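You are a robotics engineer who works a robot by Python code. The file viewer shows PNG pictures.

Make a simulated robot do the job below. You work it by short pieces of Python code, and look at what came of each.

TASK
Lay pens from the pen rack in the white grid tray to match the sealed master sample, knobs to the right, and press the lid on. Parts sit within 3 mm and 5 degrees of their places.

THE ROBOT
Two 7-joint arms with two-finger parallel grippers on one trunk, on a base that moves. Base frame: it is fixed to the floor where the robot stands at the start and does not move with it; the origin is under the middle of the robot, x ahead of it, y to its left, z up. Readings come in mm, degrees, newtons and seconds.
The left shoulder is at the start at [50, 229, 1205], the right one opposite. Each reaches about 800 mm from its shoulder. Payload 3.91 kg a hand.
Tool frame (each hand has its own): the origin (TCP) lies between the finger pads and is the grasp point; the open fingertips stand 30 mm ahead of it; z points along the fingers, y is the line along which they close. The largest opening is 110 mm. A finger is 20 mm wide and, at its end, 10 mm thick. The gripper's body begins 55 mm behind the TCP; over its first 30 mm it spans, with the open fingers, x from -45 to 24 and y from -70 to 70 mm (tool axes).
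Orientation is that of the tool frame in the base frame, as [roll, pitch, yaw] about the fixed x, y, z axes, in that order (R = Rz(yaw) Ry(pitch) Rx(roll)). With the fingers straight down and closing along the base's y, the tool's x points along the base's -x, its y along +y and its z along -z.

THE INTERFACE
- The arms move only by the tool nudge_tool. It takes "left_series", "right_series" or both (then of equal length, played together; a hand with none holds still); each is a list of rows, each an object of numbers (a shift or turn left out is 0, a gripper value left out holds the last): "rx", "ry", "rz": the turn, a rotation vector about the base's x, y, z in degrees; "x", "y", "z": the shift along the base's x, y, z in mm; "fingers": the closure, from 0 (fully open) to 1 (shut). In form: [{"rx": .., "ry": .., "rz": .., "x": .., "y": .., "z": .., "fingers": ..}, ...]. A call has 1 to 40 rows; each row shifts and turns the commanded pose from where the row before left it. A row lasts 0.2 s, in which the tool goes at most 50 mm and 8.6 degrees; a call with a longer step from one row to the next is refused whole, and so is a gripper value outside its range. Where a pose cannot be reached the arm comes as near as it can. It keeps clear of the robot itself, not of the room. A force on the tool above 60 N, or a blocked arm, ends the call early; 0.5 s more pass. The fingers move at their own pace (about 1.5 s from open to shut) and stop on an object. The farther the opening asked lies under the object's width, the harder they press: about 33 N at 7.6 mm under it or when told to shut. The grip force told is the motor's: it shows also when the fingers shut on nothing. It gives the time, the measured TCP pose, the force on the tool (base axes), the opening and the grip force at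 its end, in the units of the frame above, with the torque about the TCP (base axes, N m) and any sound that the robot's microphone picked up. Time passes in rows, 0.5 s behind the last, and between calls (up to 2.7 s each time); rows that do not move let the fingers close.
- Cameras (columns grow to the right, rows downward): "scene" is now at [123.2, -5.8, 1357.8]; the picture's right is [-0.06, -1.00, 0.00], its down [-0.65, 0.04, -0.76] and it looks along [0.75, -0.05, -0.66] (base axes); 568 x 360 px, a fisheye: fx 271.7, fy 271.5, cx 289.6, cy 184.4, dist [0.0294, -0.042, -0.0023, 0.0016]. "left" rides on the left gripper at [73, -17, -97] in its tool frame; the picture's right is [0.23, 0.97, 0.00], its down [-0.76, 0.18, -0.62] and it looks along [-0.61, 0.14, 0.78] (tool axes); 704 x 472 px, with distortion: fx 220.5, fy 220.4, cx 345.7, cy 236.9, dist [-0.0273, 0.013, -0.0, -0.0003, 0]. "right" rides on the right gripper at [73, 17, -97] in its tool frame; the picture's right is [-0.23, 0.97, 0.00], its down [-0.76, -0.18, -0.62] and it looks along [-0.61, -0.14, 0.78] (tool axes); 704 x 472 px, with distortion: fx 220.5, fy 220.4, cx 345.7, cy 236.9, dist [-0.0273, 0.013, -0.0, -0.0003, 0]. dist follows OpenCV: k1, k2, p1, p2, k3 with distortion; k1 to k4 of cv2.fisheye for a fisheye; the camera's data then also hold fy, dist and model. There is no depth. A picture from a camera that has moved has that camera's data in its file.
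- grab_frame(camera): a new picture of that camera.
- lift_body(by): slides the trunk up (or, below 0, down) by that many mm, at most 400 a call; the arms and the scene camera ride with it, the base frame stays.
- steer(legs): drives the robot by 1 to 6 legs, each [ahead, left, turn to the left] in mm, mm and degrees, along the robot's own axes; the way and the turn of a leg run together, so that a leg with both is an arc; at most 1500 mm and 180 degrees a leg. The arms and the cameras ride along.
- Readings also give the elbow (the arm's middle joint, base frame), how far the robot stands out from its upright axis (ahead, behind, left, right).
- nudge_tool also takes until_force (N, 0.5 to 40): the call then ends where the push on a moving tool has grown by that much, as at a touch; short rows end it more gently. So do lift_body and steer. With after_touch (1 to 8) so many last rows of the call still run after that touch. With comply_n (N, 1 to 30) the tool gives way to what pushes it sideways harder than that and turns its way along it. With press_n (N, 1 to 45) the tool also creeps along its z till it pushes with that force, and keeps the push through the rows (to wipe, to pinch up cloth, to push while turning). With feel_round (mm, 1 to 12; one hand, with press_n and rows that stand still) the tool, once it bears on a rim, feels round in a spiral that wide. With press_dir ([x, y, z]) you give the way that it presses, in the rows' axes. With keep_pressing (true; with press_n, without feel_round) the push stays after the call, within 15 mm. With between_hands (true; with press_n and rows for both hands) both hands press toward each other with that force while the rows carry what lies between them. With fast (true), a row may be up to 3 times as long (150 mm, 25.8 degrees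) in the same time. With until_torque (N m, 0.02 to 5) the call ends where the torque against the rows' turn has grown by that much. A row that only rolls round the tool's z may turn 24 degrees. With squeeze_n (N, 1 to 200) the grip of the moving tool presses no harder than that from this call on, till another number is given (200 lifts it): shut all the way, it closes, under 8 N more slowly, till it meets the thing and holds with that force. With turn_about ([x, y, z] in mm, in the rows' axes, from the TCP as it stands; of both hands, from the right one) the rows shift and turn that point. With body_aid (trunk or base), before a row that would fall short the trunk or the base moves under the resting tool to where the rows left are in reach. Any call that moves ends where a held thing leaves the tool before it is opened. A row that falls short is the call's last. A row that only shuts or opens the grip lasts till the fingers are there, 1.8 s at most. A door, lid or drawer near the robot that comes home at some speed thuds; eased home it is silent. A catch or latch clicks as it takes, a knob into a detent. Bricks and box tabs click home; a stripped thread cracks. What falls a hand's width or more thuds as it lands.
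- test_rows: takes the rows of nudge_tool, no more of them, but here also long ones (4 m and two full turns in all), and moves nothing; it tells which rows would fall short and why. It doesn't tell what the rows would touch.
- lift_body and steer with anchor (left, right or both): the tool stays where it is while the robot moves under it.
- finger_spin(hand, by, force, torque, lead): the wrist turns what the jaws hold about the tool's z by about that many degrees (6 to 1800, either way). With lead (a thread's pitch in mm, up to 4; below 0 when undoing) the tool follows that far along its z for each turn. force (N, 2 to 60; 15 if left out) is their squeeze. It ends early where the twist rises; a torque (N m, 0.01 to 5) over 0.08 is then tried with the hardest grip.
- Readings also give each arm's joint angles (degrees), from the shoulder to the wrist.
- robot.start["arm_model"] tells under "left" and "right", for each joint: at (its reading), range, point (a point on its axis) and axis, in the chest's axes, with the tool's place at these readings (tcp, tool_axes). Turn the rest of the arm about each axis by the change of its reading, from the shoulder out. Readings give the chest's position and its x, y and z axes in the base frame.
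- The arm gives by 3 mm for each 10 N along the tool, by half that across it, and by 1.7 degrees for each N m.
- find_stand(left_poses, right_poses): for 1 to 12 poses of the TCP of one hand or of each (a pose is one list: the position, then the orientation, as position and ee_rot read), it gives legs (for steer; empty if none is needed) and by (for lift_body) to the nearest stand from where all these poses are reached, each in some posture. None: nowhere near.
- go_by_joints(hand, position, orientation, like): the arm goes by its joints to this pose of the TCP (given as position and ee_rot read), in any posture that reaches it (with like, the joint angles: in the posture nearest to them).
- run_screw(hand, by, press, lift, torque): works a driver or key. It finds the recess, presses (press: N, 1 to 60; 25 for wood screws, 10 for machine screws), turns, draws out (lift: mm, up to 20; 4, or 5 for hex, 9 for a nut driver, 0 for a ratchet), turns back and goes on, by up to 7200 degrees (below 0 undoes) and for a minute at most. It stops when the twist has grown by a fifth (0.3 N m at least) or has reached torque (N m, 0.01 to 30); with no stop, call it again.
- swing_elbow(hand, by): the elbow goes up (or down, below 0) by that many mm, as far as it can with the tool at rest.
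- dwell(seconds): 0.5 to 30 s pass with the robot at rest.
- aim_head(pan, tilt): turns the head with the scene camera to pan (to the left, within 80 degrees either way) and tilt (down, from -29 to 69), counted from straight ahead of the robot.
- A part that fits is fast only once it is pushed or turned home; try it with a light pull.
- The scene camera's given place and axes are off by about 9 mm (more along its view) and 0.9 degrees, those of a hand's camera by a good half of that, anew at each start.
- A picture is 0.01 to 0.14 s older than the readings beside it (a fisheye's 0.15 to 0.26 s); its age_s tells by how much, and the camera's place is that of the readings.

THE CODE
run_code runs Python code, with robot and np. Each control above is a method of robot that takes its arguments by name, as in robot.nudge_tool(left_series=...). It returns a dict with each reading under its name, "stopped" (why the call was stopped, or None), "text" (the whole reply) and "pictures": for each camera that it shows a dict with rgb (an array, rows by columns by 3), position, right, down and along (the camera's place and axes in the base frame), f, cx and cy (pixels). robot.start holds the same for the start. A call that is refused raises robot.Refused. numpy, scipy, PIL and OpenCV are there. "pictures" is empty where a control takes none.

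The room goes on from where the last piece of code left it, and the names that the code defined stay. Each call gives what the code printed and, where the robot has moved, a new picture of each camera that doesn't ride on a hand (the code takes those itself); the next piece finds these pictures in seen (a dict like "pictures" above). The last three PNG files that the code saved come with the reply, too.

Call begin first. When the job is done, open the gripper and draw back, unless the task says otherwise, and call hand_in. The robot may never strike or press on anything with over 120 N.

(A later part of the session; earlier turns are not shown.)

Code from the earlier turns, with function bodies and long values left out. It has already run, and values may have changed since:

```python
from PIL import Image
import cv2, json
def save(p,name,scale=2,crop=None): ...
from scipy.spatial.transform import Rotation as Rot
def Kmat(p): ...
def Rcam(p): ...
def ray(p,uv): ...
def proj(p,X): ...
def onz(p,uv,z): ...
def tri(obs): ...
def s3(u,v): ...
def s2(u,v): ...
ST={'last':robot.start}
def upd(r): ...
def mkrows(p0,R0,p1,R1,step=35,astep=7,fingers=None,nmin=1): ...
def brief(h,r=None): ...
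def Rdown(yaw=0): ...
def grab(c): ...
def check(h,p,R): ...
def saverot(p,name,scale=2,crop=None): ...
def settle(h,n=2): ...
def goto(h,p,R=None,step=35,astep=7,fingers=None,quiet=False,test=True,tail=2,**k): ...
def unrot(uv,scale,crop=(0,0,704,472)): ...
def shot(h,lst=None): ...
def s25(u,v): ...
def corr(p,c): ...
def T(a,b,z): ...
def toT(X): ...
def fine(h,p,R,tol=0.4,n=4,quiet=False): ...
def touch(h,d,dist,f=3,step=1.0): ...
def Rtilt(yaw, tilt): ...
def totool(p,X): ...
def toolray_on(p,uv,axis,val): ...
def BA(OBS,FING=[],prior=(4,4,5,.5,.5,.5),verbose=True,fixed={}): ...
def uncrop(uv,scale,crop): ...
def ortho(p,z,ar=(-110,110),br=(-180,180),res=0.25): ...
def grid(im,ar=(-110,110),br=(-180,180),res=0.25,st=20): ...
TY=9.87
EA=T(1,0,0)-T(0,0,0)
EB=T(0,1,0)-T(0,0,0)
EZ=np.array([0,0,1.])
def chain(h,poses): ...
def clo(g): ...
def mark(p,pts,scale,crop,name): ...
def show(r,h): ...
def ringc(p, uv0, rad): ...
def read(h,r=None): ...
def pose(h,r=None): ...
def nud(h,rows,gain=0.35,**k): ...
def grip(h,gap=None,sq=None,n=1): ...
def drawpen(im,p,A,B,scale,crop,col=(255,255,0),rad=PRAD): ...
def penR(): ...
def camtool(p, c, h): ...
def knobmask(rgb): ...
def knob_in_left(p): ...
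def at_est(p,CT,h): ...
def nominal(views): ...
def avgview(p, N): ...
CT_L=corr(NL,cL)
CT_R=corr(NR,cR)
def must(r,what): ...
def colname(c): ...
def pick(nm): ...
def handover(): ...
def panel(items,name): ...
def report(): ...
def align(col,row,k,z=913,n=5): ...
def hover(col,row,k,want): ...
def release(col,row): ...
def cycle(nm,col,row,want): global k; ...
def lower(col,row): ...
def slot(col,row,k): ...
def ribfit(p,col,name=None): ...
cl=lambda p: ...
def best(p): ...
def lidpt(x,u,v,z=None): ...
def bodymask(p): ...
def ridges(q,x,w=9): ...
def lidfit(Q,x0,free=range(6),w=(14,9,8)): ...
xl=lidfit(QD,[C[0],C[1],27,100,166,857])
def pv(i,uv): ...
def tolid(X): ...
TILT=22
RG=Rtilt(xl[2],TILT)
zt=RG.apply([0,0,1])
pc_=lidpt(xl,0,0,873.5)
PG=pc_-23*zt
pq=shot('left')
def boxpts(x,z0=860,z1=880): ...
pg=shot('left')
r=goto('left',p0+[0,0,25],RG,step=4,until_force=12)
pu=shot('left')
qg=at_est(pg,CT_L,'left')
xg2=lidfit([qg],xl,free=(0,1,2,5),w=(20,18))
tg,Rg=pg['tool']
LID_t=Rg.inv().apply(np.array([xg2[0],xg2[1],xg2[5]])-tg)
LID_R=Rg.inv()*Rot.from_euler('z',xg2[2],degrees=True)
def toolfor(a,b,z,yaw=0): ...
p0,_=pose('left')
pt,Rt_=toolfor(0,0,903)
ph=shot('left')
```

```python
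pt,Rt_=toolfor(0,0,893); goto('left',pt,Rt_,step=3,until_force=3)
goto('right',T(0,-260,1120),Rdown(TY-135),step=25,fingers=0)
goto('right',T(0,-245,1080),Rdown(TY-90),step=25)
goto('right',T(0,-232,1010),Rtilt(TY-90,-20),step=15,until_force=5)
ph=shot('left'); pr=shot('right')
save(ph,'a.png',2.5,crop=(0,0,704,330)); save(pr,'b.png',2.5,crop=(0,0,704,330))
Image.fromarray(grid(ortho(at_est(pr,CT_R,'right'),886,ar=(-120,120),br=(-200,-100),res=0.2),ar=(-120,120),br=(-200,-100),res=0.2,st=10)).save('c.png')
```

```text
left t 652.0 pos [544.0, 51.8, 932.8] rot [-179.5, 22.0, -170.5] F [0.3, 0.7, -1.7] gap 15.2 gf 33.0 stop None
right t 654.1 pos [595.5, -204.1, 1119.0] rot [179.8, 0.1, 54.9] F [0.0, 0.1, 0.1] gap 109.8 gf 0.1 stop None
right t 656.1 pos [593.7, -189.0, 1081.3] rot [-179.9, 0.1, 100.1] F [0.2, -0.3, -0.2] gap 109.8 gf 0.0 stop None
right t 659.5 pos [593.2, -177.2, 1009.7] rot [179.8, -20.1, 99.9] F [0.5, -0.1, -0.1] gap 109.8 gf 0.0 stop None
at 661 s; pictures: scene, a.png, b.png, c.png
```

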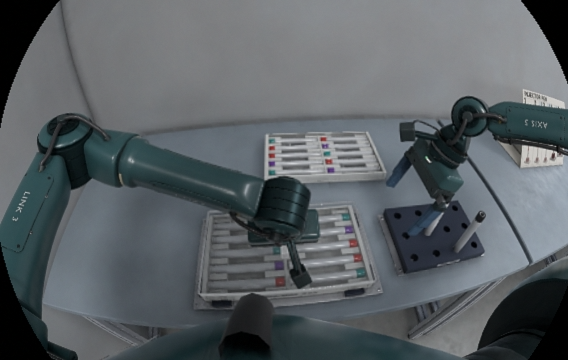

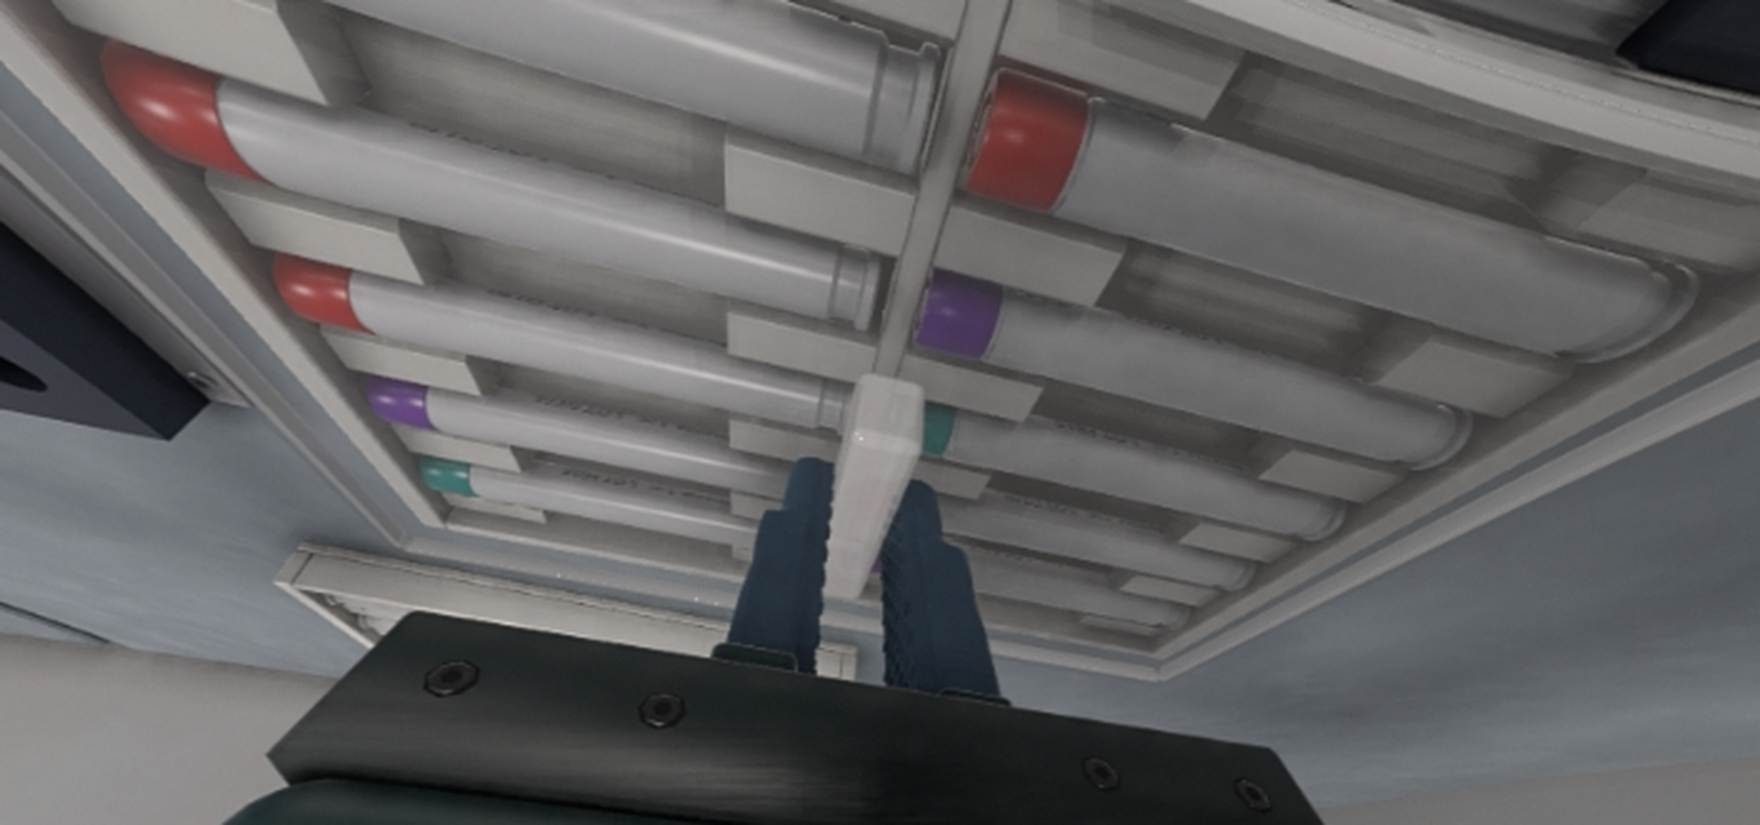

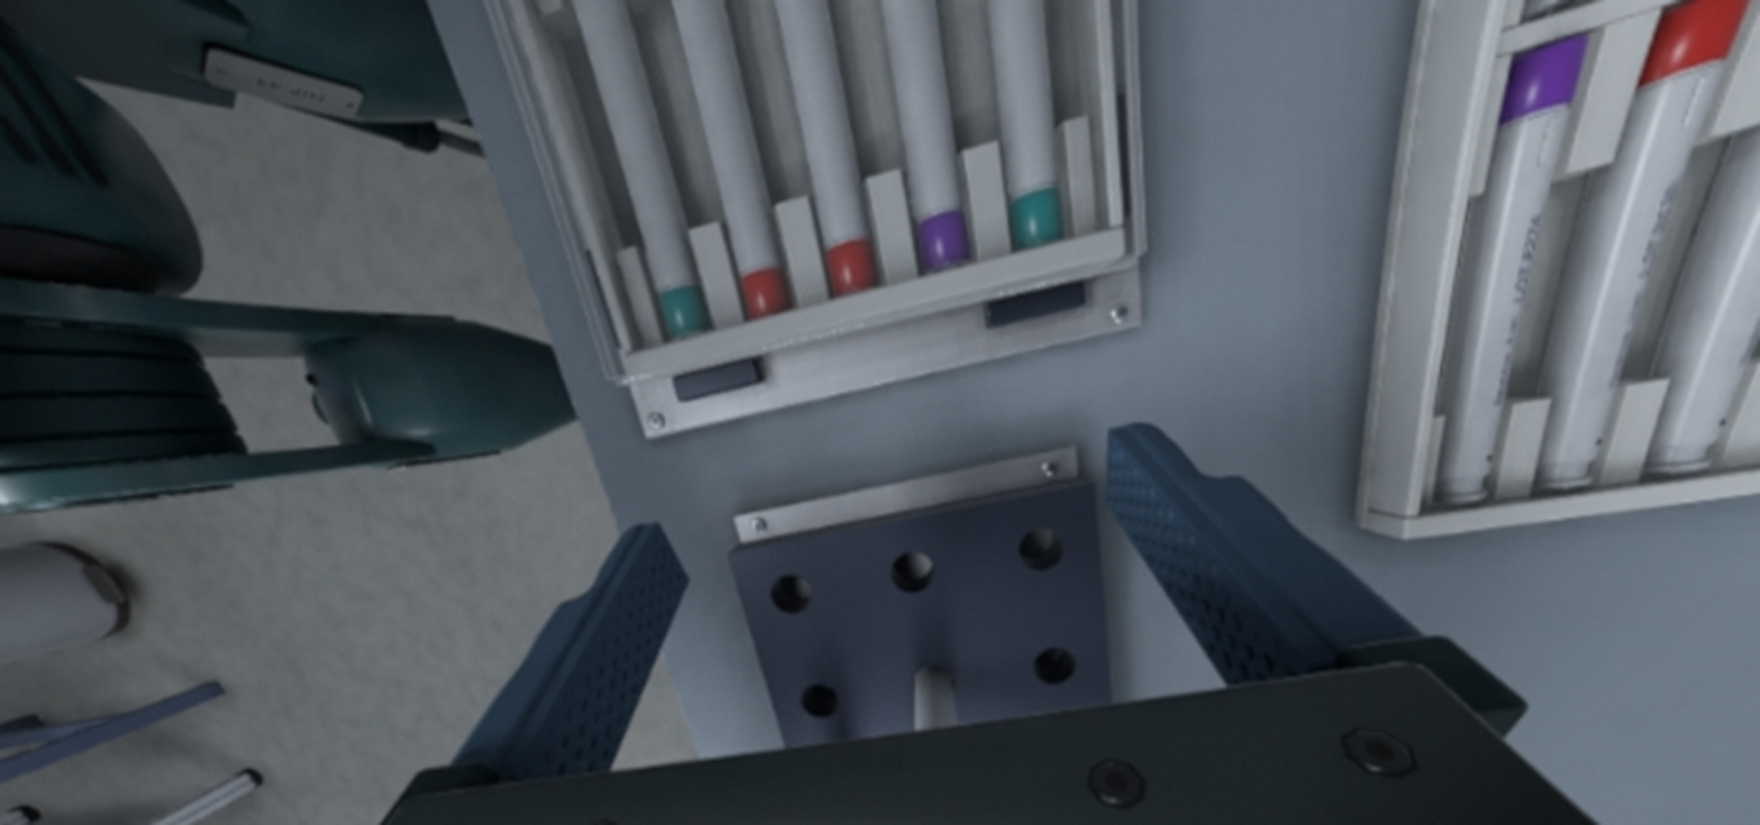

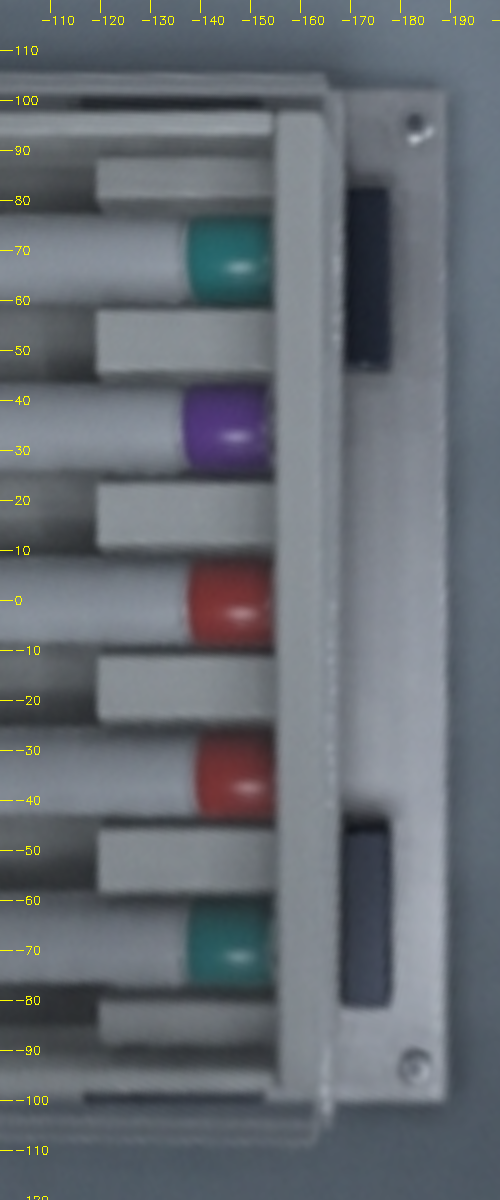

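```python
q=at_est(ph,CT_L,'left')
t_,R_t=ph['tool']; lidc=t_+R_t.apply(LID_t); print('lid centre',toT(lidc),(R_t*LID_R).as_euler('xyz',degrees=True),'cam',toT(q['position']))
ar=(-115,115);br=(-185,185)
o1=grid(ortho(q,884.3,ar=ar,br=br),ar=ar,br=br)
qq=dict(q); qq['rgb']=pu['rgb']
o2=grid(ortho(qq,lidc[2],ar=ar,br=br),ar=ar,br=br)
def rect(im,ha,hb,col):
    P_=lambda a,b:(int(round((br[1]-b)/.25)),int(round((ar[1]-a)/.25)))
    for s in np.linspace(-1,1,40):
        for a,b in((s*ha,hb),(s*ha,-hb),(ha,s*hb),(-ha,s*hb)): cv2.circle(im,P_(a,b),1,col,-1)
    return im
Image.fromarray(rect(o1,98.7,164.8,(255,0,0))).save('a.png'); Image.fromarray(rect(o2,100.4,167.4,(255,0,0))).save('b.png')
```

```text
lid centre [  0.3  -0.1 892.4] [-0.2 -0.   9.8] cam [-114.8  -13.1 1000.2]
at 661 s; pictures: a.png, b.png
```

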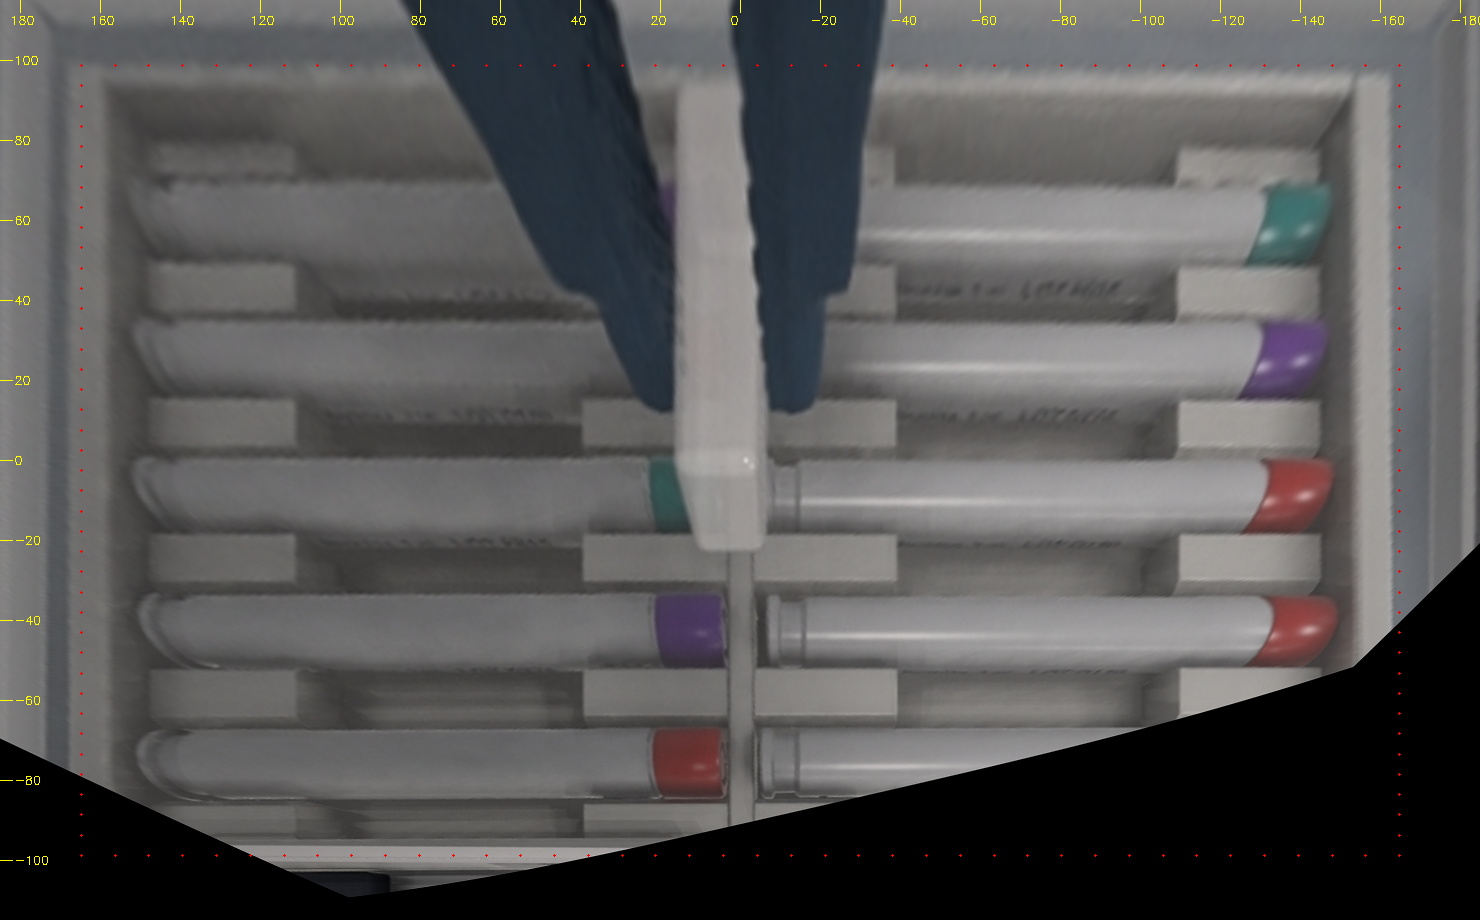

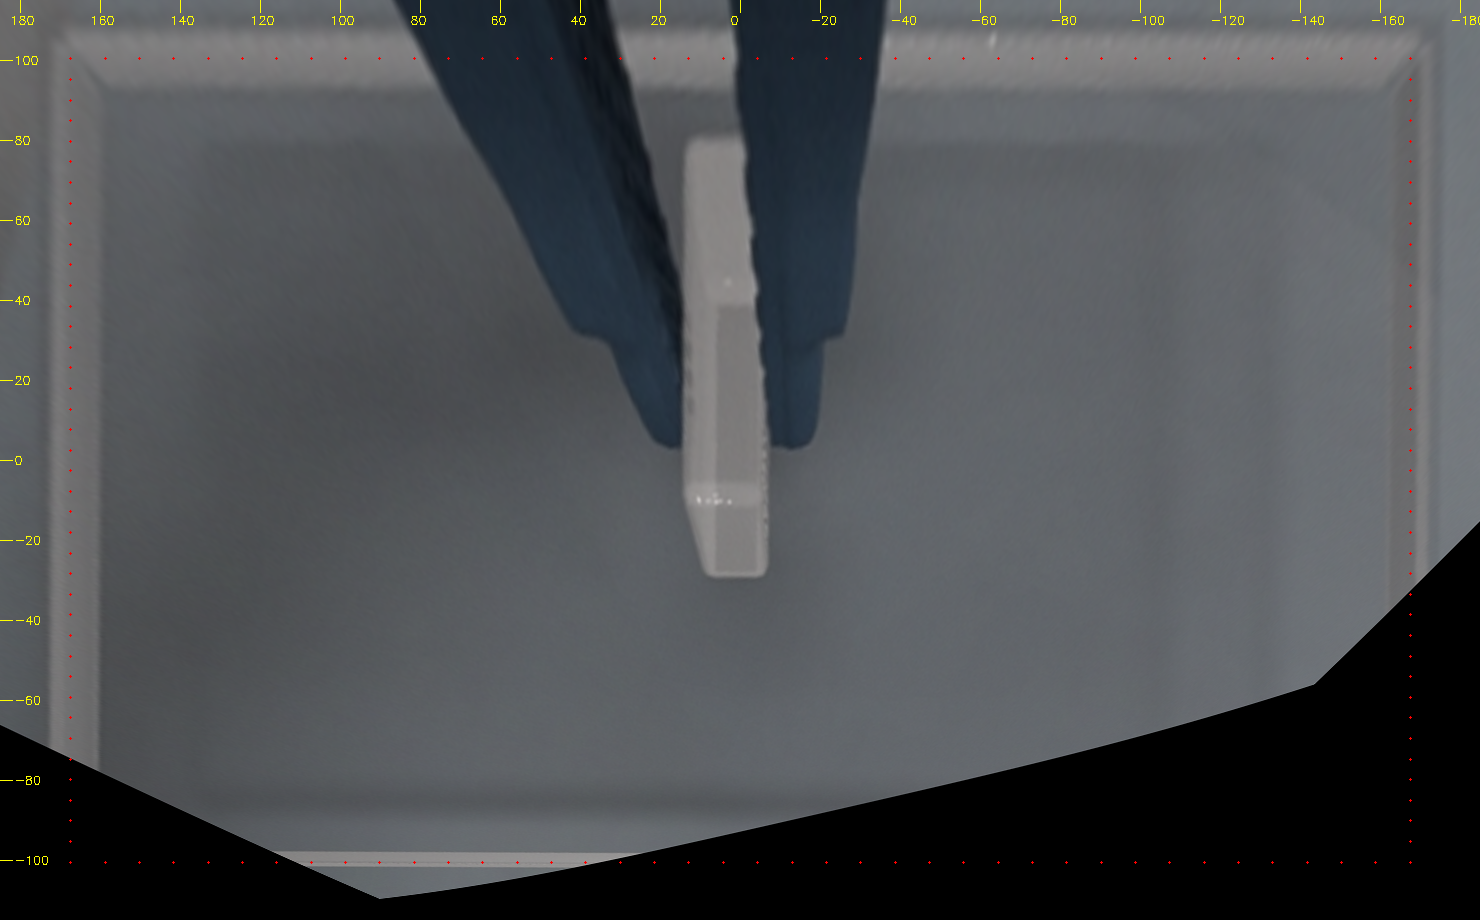

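```python
def lidmove(da=0,db=0,dz=0,roll=0,pitch=0,yaw=0,n=2,**k):
    p0,R0=pose('left'); c=p0+R0.apply(LID_t)
    dR=Rot.from_rotvec(roll*EA+pitch*EB+yaw*EZ,degrees=True); R1=dR*R0
    p1=c+da*EA+db*EB+dz*EZ-R1.apply(LID_t)
    r=nud('left',mkrows(p0,R0,p1,R1,nmin=n)+[dict(x=0.)]*2,gain=0,**k); brief('left'); return r
def lidlook():
    global ph,pr
    ph=shot('left'); pr=shot('right'); print('F',ST['last']['left_mean force'],ST['last']['left_wrist_torque'])
    save(ph,'a.png',2.5,crop=(0,0,704,330))
    ar=(-120,120);br=(-200,-100)
    Image.fromarray(np.ascontiguousarray(np.rot90(grid(ortho(at_est(pr,CT_R,'right'),886,ar=ar,br=br,res=0.15),ar=ar,br=br,res=0.15,st=10),-1))).save('c.png')
lidmove(da=-1.6,db=-0.4,roll=0.6,yaw=0.6,dz=-1)
lidlook()
```

```text
left t 661.4 pos [542.3, 49.5, 932.8] rot [179.9, 22.1, -170.4] F [-1.0, 0.0, -1.7] gap 15.2 gf 32.6 stop None
F [0.23, -0.12, -1.53] [0.02, 0.01, -0.02]
at 662 s; pictures: scene, a.png, c.png
```

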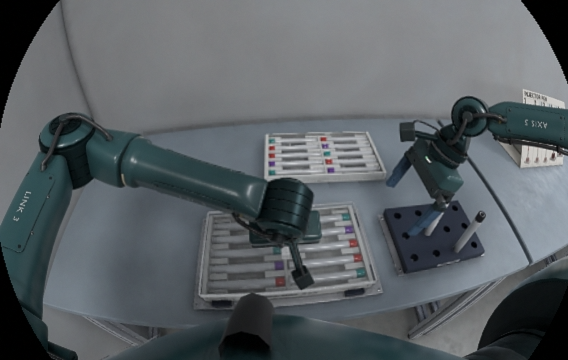

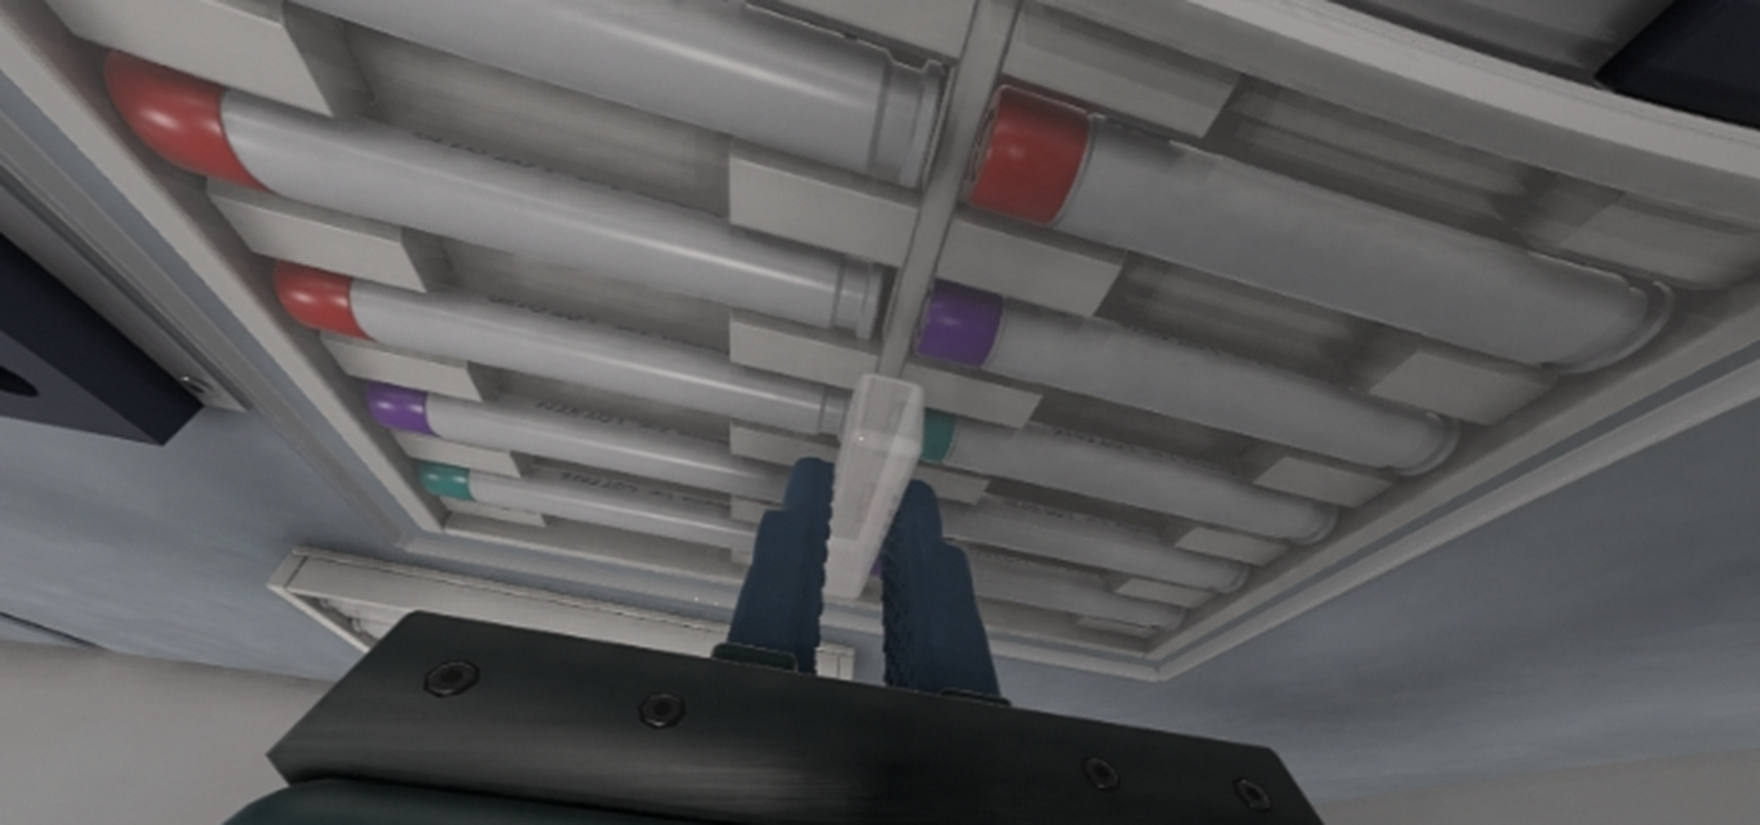

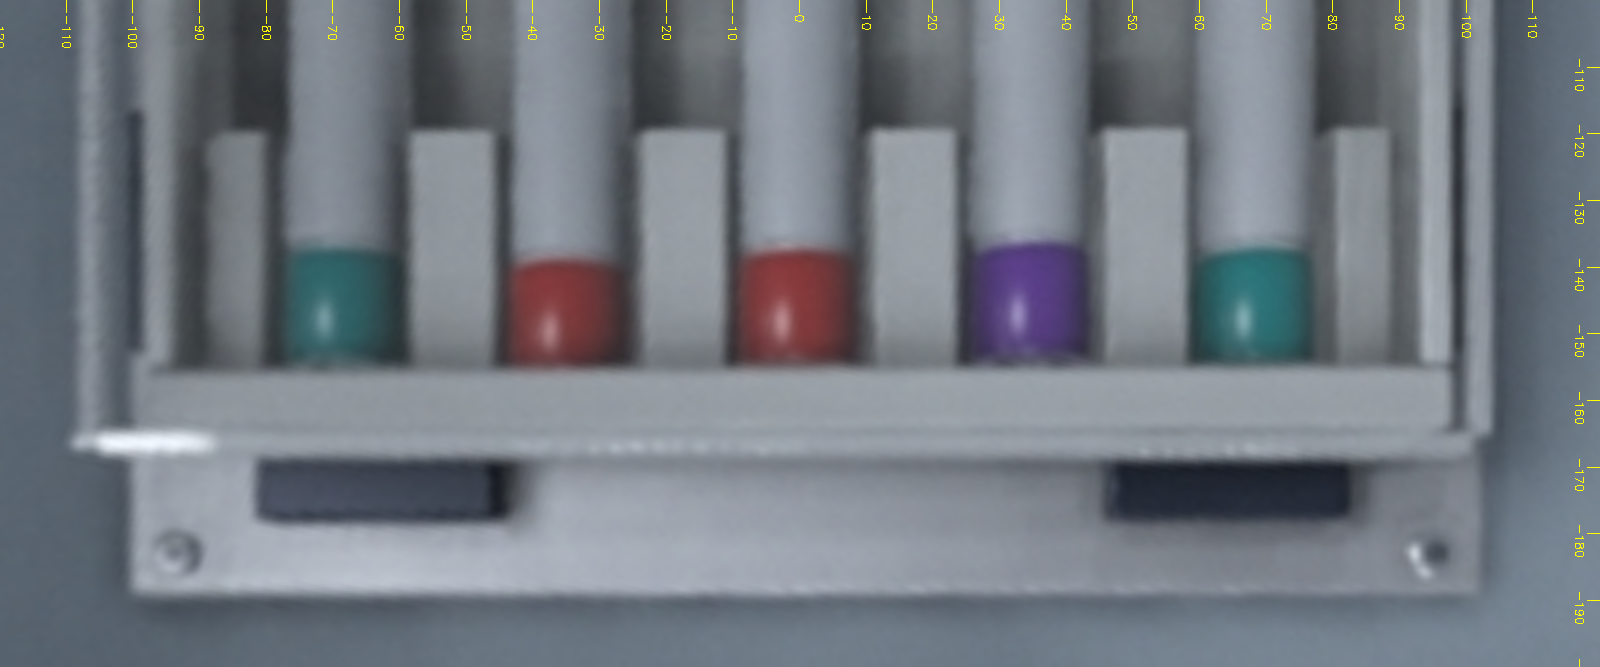

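```python
lidmove(da=0.7,yaw=0.1)
r=touch('left',[0,0,-1],14,f=4,step=0.5)
print(r['text'][:900])
lidlook()
```

```text
left t 663.3 pos [542.3, 49.6, 932.9] rot [179.9, 22.1, -170.4] F [-0.2, 0.1, -2.3] gap 15.2 gf 33.3 stop None
left t 667.9 pos [542.7, 50.7, 926.0] rot [179.9, 22.0, -170.0] F [-0.6, 1.0, -1.9] gap 15.2 gf 33.2 stop stopped in row 21 (left hand): the force on the tool changed by as much as was asked; the commanded pose now lies on the row's line, as far along as the tool got
t: 667.9
left_position: [542.7, 50.7, 926.0]
left_ee_rot: [179.9, 22.0, -170.0]
left_force: [-0.6, 1.0, -1.9]
left_wrist_torque: [0.01, 0.05, 0.08]
left_finger_gap: 15.2
left_gripper_force: 33.2
left_joint angles: [90.2, 8.7, -109.9, 109.3, -118.8, 77.1, -72.2]
left_elbow: [463.3, 322.3, 1198.5]
right_position: [593.0, -177.1, 1009.9]
right_ee_rot: [179.8, -20.1, 99.9]
right_force: [0.2, 0.2, 0.4]
right_wrist_torque: [0.02, 0.0, 0.05]
right_finger_gap: 109.8
right_gripper_force: 0.0
right_joint angles: [-47.4, 120.2, 33.6, 114.1, -59.4, 54.0, -57.7]
right_elbow: [417.0, -445.7, 1305.8]
left joints allow a turn about the tool's z of: [110.0, -280.0]
trunk travel left (down, up): [-426.0, 77.0]
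robot x, y, heading: [148.8, 8.9, 9.8]
stands out: [473.0, 295.0, 319.0, 565.0]
chest position: [151.1, 6.3, 1205.5]
chest axes: [[0.985, 0.1727, -0.0001], [-0.1727, 0.985, -0.0001], [0.0001, 0.0001
F [0.3, 2.86, -0.89] [-0.02, 0.05, 0.07]
at 669 s; pictures: scene, a.png, c.png
```

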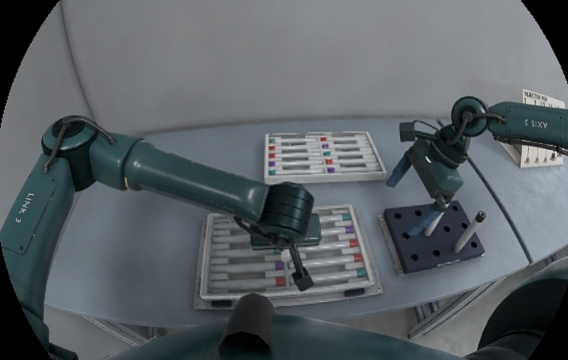

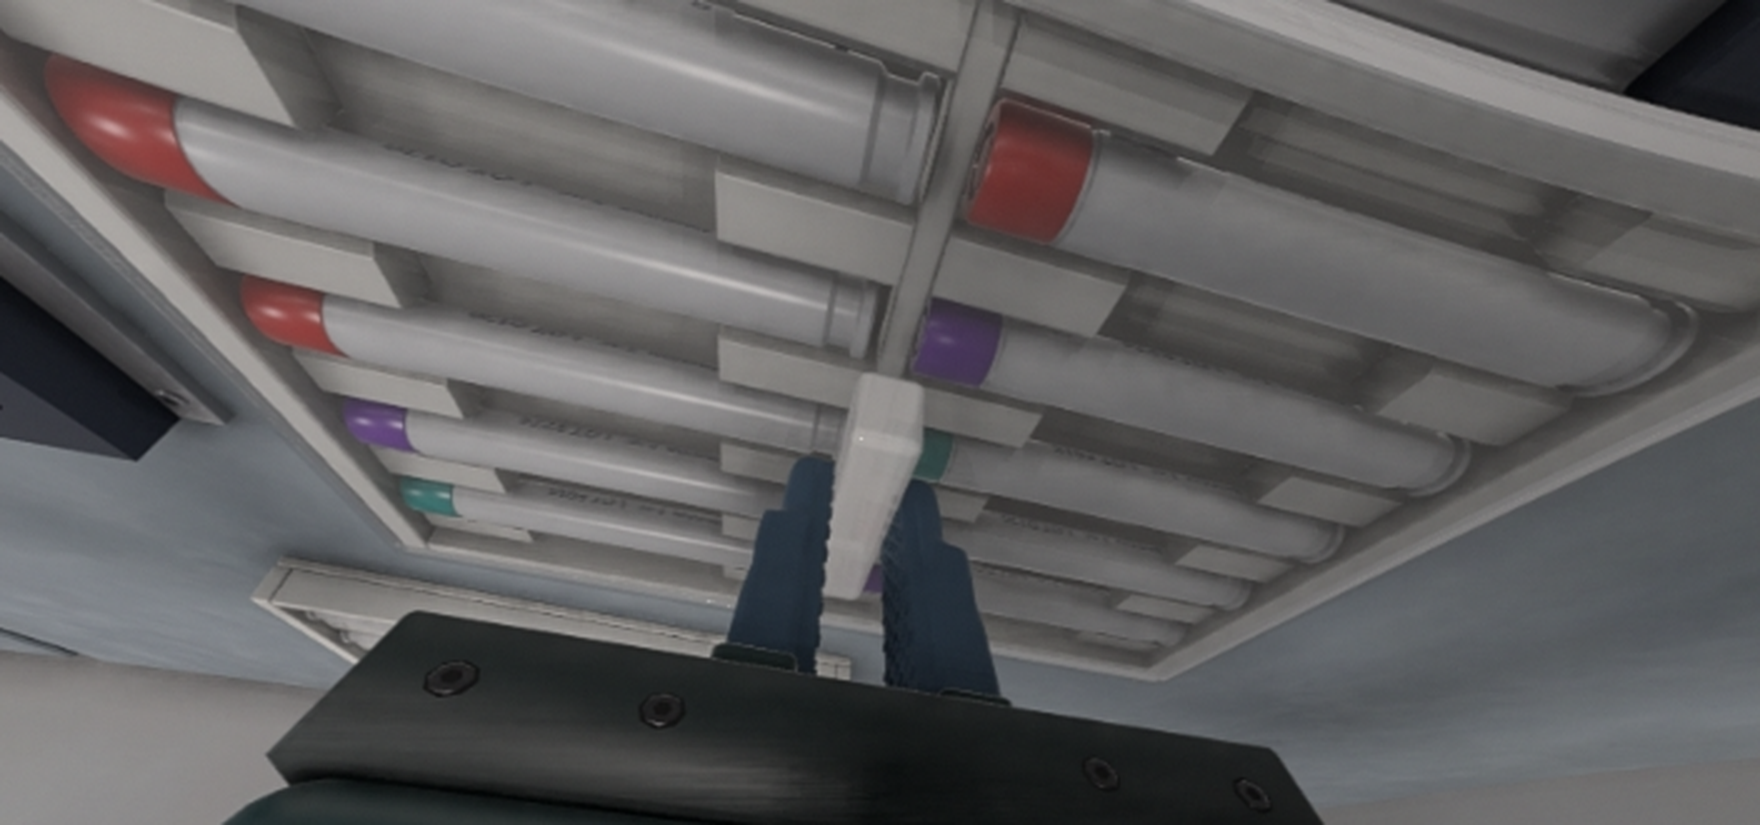

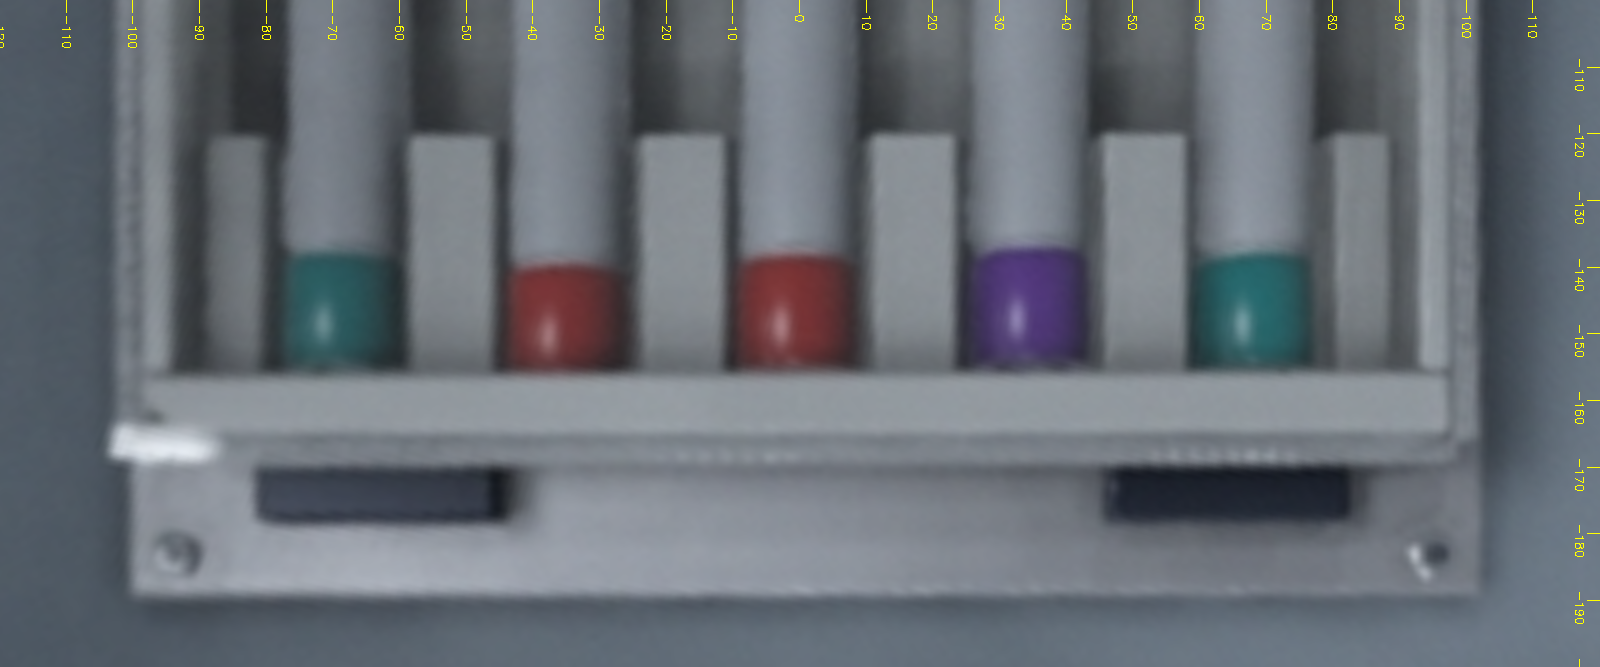

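```python
lidmove(db=0.8)
def snd(r): return [l for l in r['text'].split('\n') if 'sound' in l.lower() or 'heard' in l.lower() or 'click' in l.lower()]
for i in range(8):
    r=nud('left',[dict(z=-0.5),dict(z=-0.5)]+[dict(x=0.)]*3,gain=0)
    print(r['left_position'],r['left_ee_rot'],r.get('left_mean force'),r['left_wrist_torque'],r['stopped'],snd(r))
    if r['stopped'] or r['left_mean force'][2]>14: break
lidlook()
```

```text
left t 669.8 pos [543.3, 50.8, 924.6] rot [179.9, 22.1, -170.2] F [-1.5, 1.3, -0.8] gap 15.2 gf 32.9 stop None
[541.6, 51.2, 923.9] [179.8, 21.9, -170.2] [0.04, 0.22, -0.43] [-0.25, 0.08, -0.02] None []
[541.8, 51.1, 923.8] [179.8, 21.9, -170.2] [0.85, -1.58, 2.08] [-0.18, 0.3, -0.04] None ['heard: snap']
[541.7, 51.1, 923.8] [179.8, 21.9, -170.2] [0.98, -2.03, 5.26] [-0.25, -0.14, 0.04] None []
[541.7, 51.1, 923.8] [179.7, 21.9, -170.2] [0.25, 0.8, 6.23] [-0.23, 0.27, -0.02] None []
[541.7, 51.1, 923.8] [179.7, 21.9, -170.2] [0.15, 1.22, 10.07] [-0.26, 0.12, -0.03] None []
[541.7, 51.1, 923.8] [179.9, 22.0, -170.2] [0.53, -0.6, 11.83] [-0.2, 0.06, 0.08] None []
[541.7, 51.0, 923.8] [179.9, 22.0, -170.2] [0.01, 1.48, 11.82] [-0.21, 0.22, 0.03] None []
[541.7, 51.0, 923.8] [179.9, 22.0, -170.2] [0.03, 1.77, 14.29] [-0.17, 0.1, 0.02] None []
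F [0.0, 1.5, 13.83] [-0.18, 0.16, 0.04]
at 680 s; pictures: scene, a.png, c.png
```

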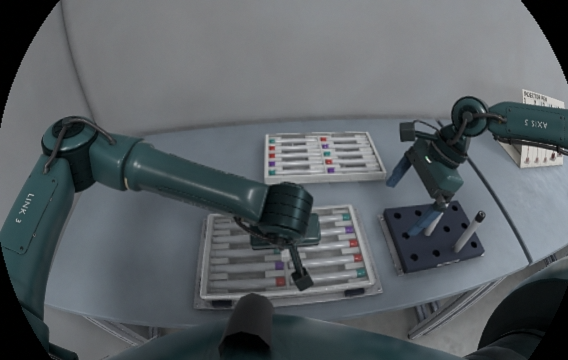

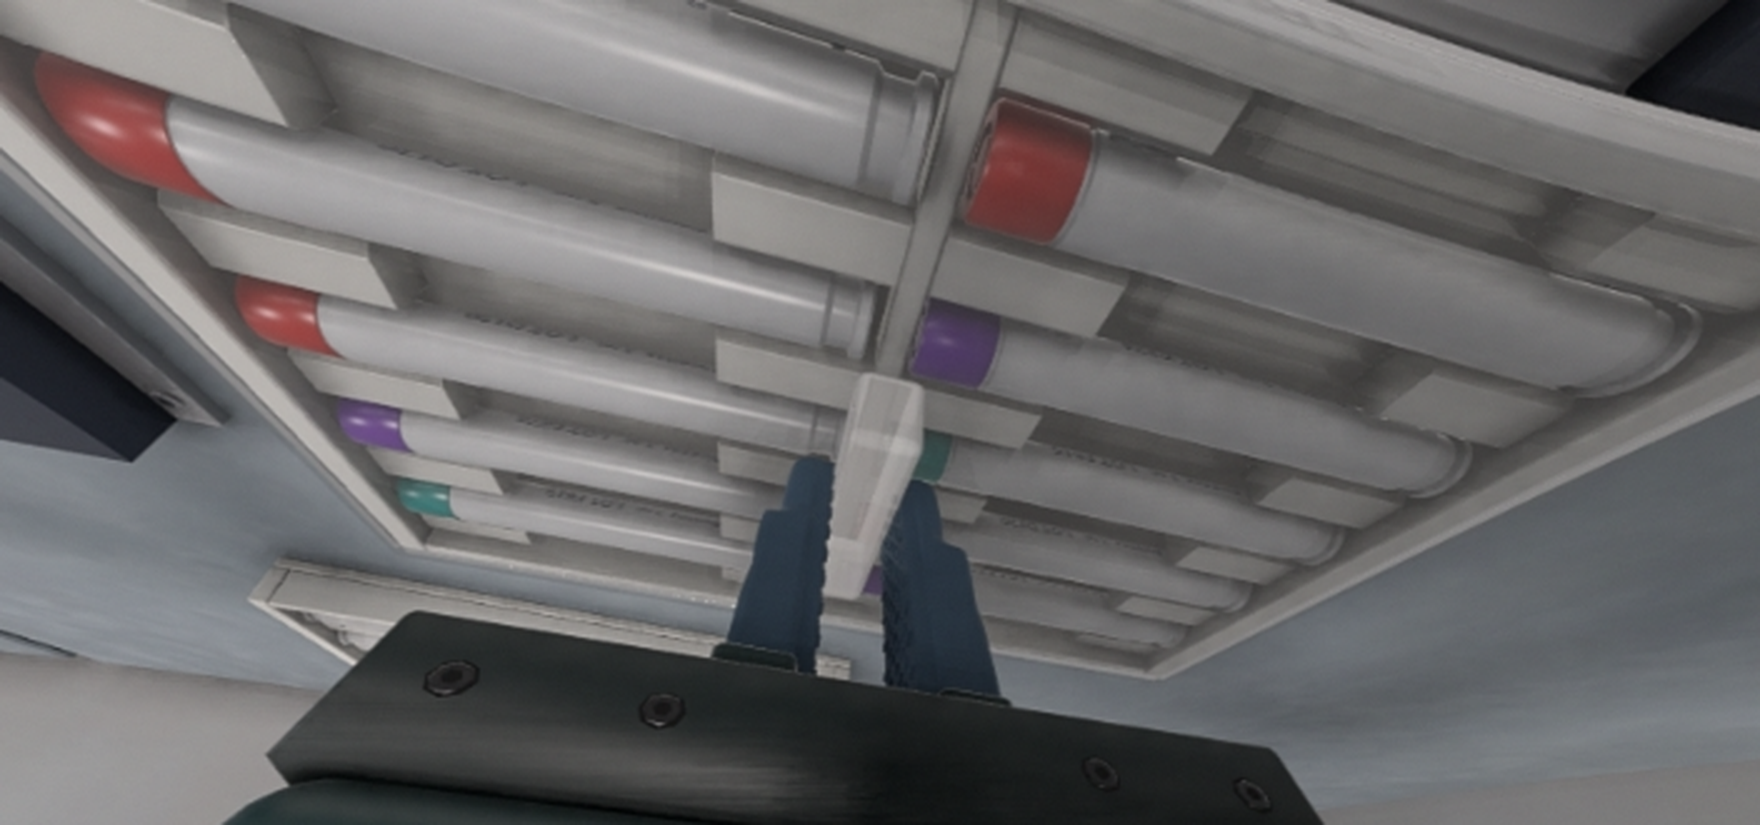

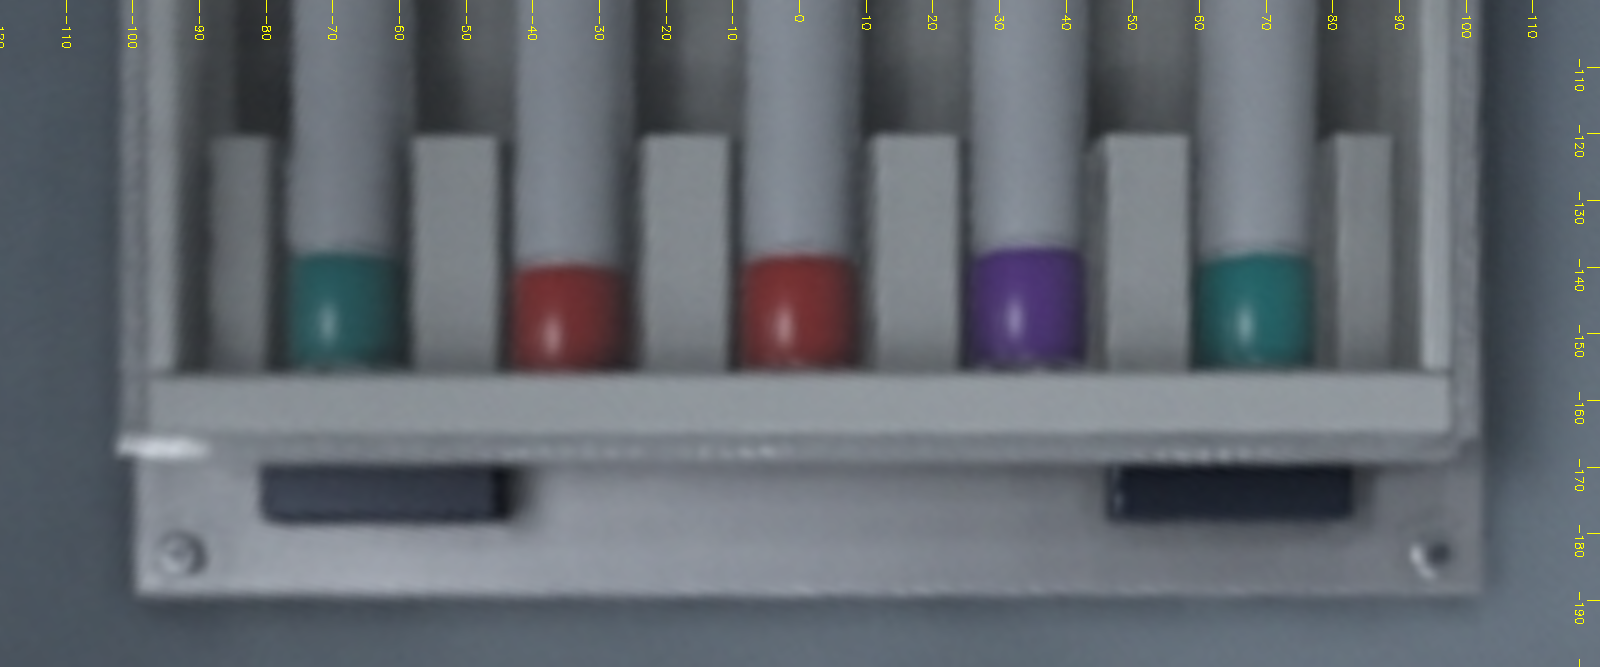

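```python
def stepz(dz):
    r=nud('left',[dict(z=dz/2),dict(z=dz/2)]+[dict(x=0.)]*3,gain=0)
    print(r['left_position'],r['left_ee_rot'],r.get('left_mean force'),r['left_wrist_torque'],r['stopped'],snd(r)); return r
for i in range(8):
    r=stepz(-1.2)
    if r['stopped'] or r['left_mean force'][2]>23: break
print('back')
for i in range(24):
    f=r['left_mean force'][2]
    r=stepz(2.0 if f>8 else 0.6)
    if r['stopped'] or r['left_mean force'][2]<-3.2 or r['left_position'][2]>925.5: break
lidlook()
```

```text
[541.7, 50.9, 923.7] [179.7, 22.2, -170.2] [-0.32, 2.57, 16.5] [-0.09, 0.22, -0.02] None []
[541.6, 50.9, 923.7] [179.7, 22.3, -170.2] [-0.47, 2.91, 20.82] [-0.09, 0.17, -0.02] None []
[541.6, 50.9, 923.6] [179.7, 22.3, -170.2] [-0.75, 0.68, 22.48] [-0.06, 0.18, 0.01] None []
[541.5, 50.8, 923.6] [179.7, 22.5, -170.2] [-1.15, 3.81, 25.29] [-0.05, 0.06, 0.0] None []
back
[541.5, 50.8, 923.6] [179.7, 22.5, -170.2] [-1.07, 2.96, 20.27] [-0.02, -0.03, 0.02] None []
[541.5, 50.8, 923.6] [179.7, 22.5, -170.2] [-0.05, -0.21, 15.07] [-0.04, -0.12, 0.05] None []
[541.6, 50.8, 923.6] [179.7, 22.5, -170.2] [-0.4, 1.08, 11.3] [-0.09, -0.09, 0.01] None []
[541.6, 50.8, 923.6] [179.6, 22.6, -170.2] [-0.59, 0.42, 6.72] [-0.05, -0.24, -0.01] None []
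[541.6, 50.8, 923.6] [179.6, 22.6, -170.2] [-0.45, 0.91, 7.15] [-0.09, -0.23, -0.01] None []
[541.6, 50.9, 923.6] [179.6, 22.6, -170.2] [0.2, -1.86, 4.19] [-0.02, -0.1, 0.03] None []
[541.6, 50.9, 923.6] [179.6, 22.6, -170.2] [0.02, -0.44, 2.9] [-0.16, -0.44, 0.01] None []
[541.6, 50.9, 923.6] [179.6, 22.6, -170.2] [-0.66, 0.27, 2.53] [-0.08, -0.38, -0.03] None []
[541.6, 50.9, 923.6] [179.6, 22.6, -170.2] [0.01, 0.53, 2.9] [-0.03, -0.03, 0.04] None []
[541.6, 50.9, 923.6] [179.5, 22.5, -170.2] [-0.37, 0.28, -0.4] [0.01, -0.04, 0.01] None []
[541.8, 51.5, 923.9] [179.6, 22.3, -170.2] [-0.16, -0.91, -3.26] [-0.04, -0.17, 0.02] None []
F [-0.98, -1.18, -3.66] [-0.09, -0.16, -0.02]
at 697 s; pictures: scene, a.png, c.png
```

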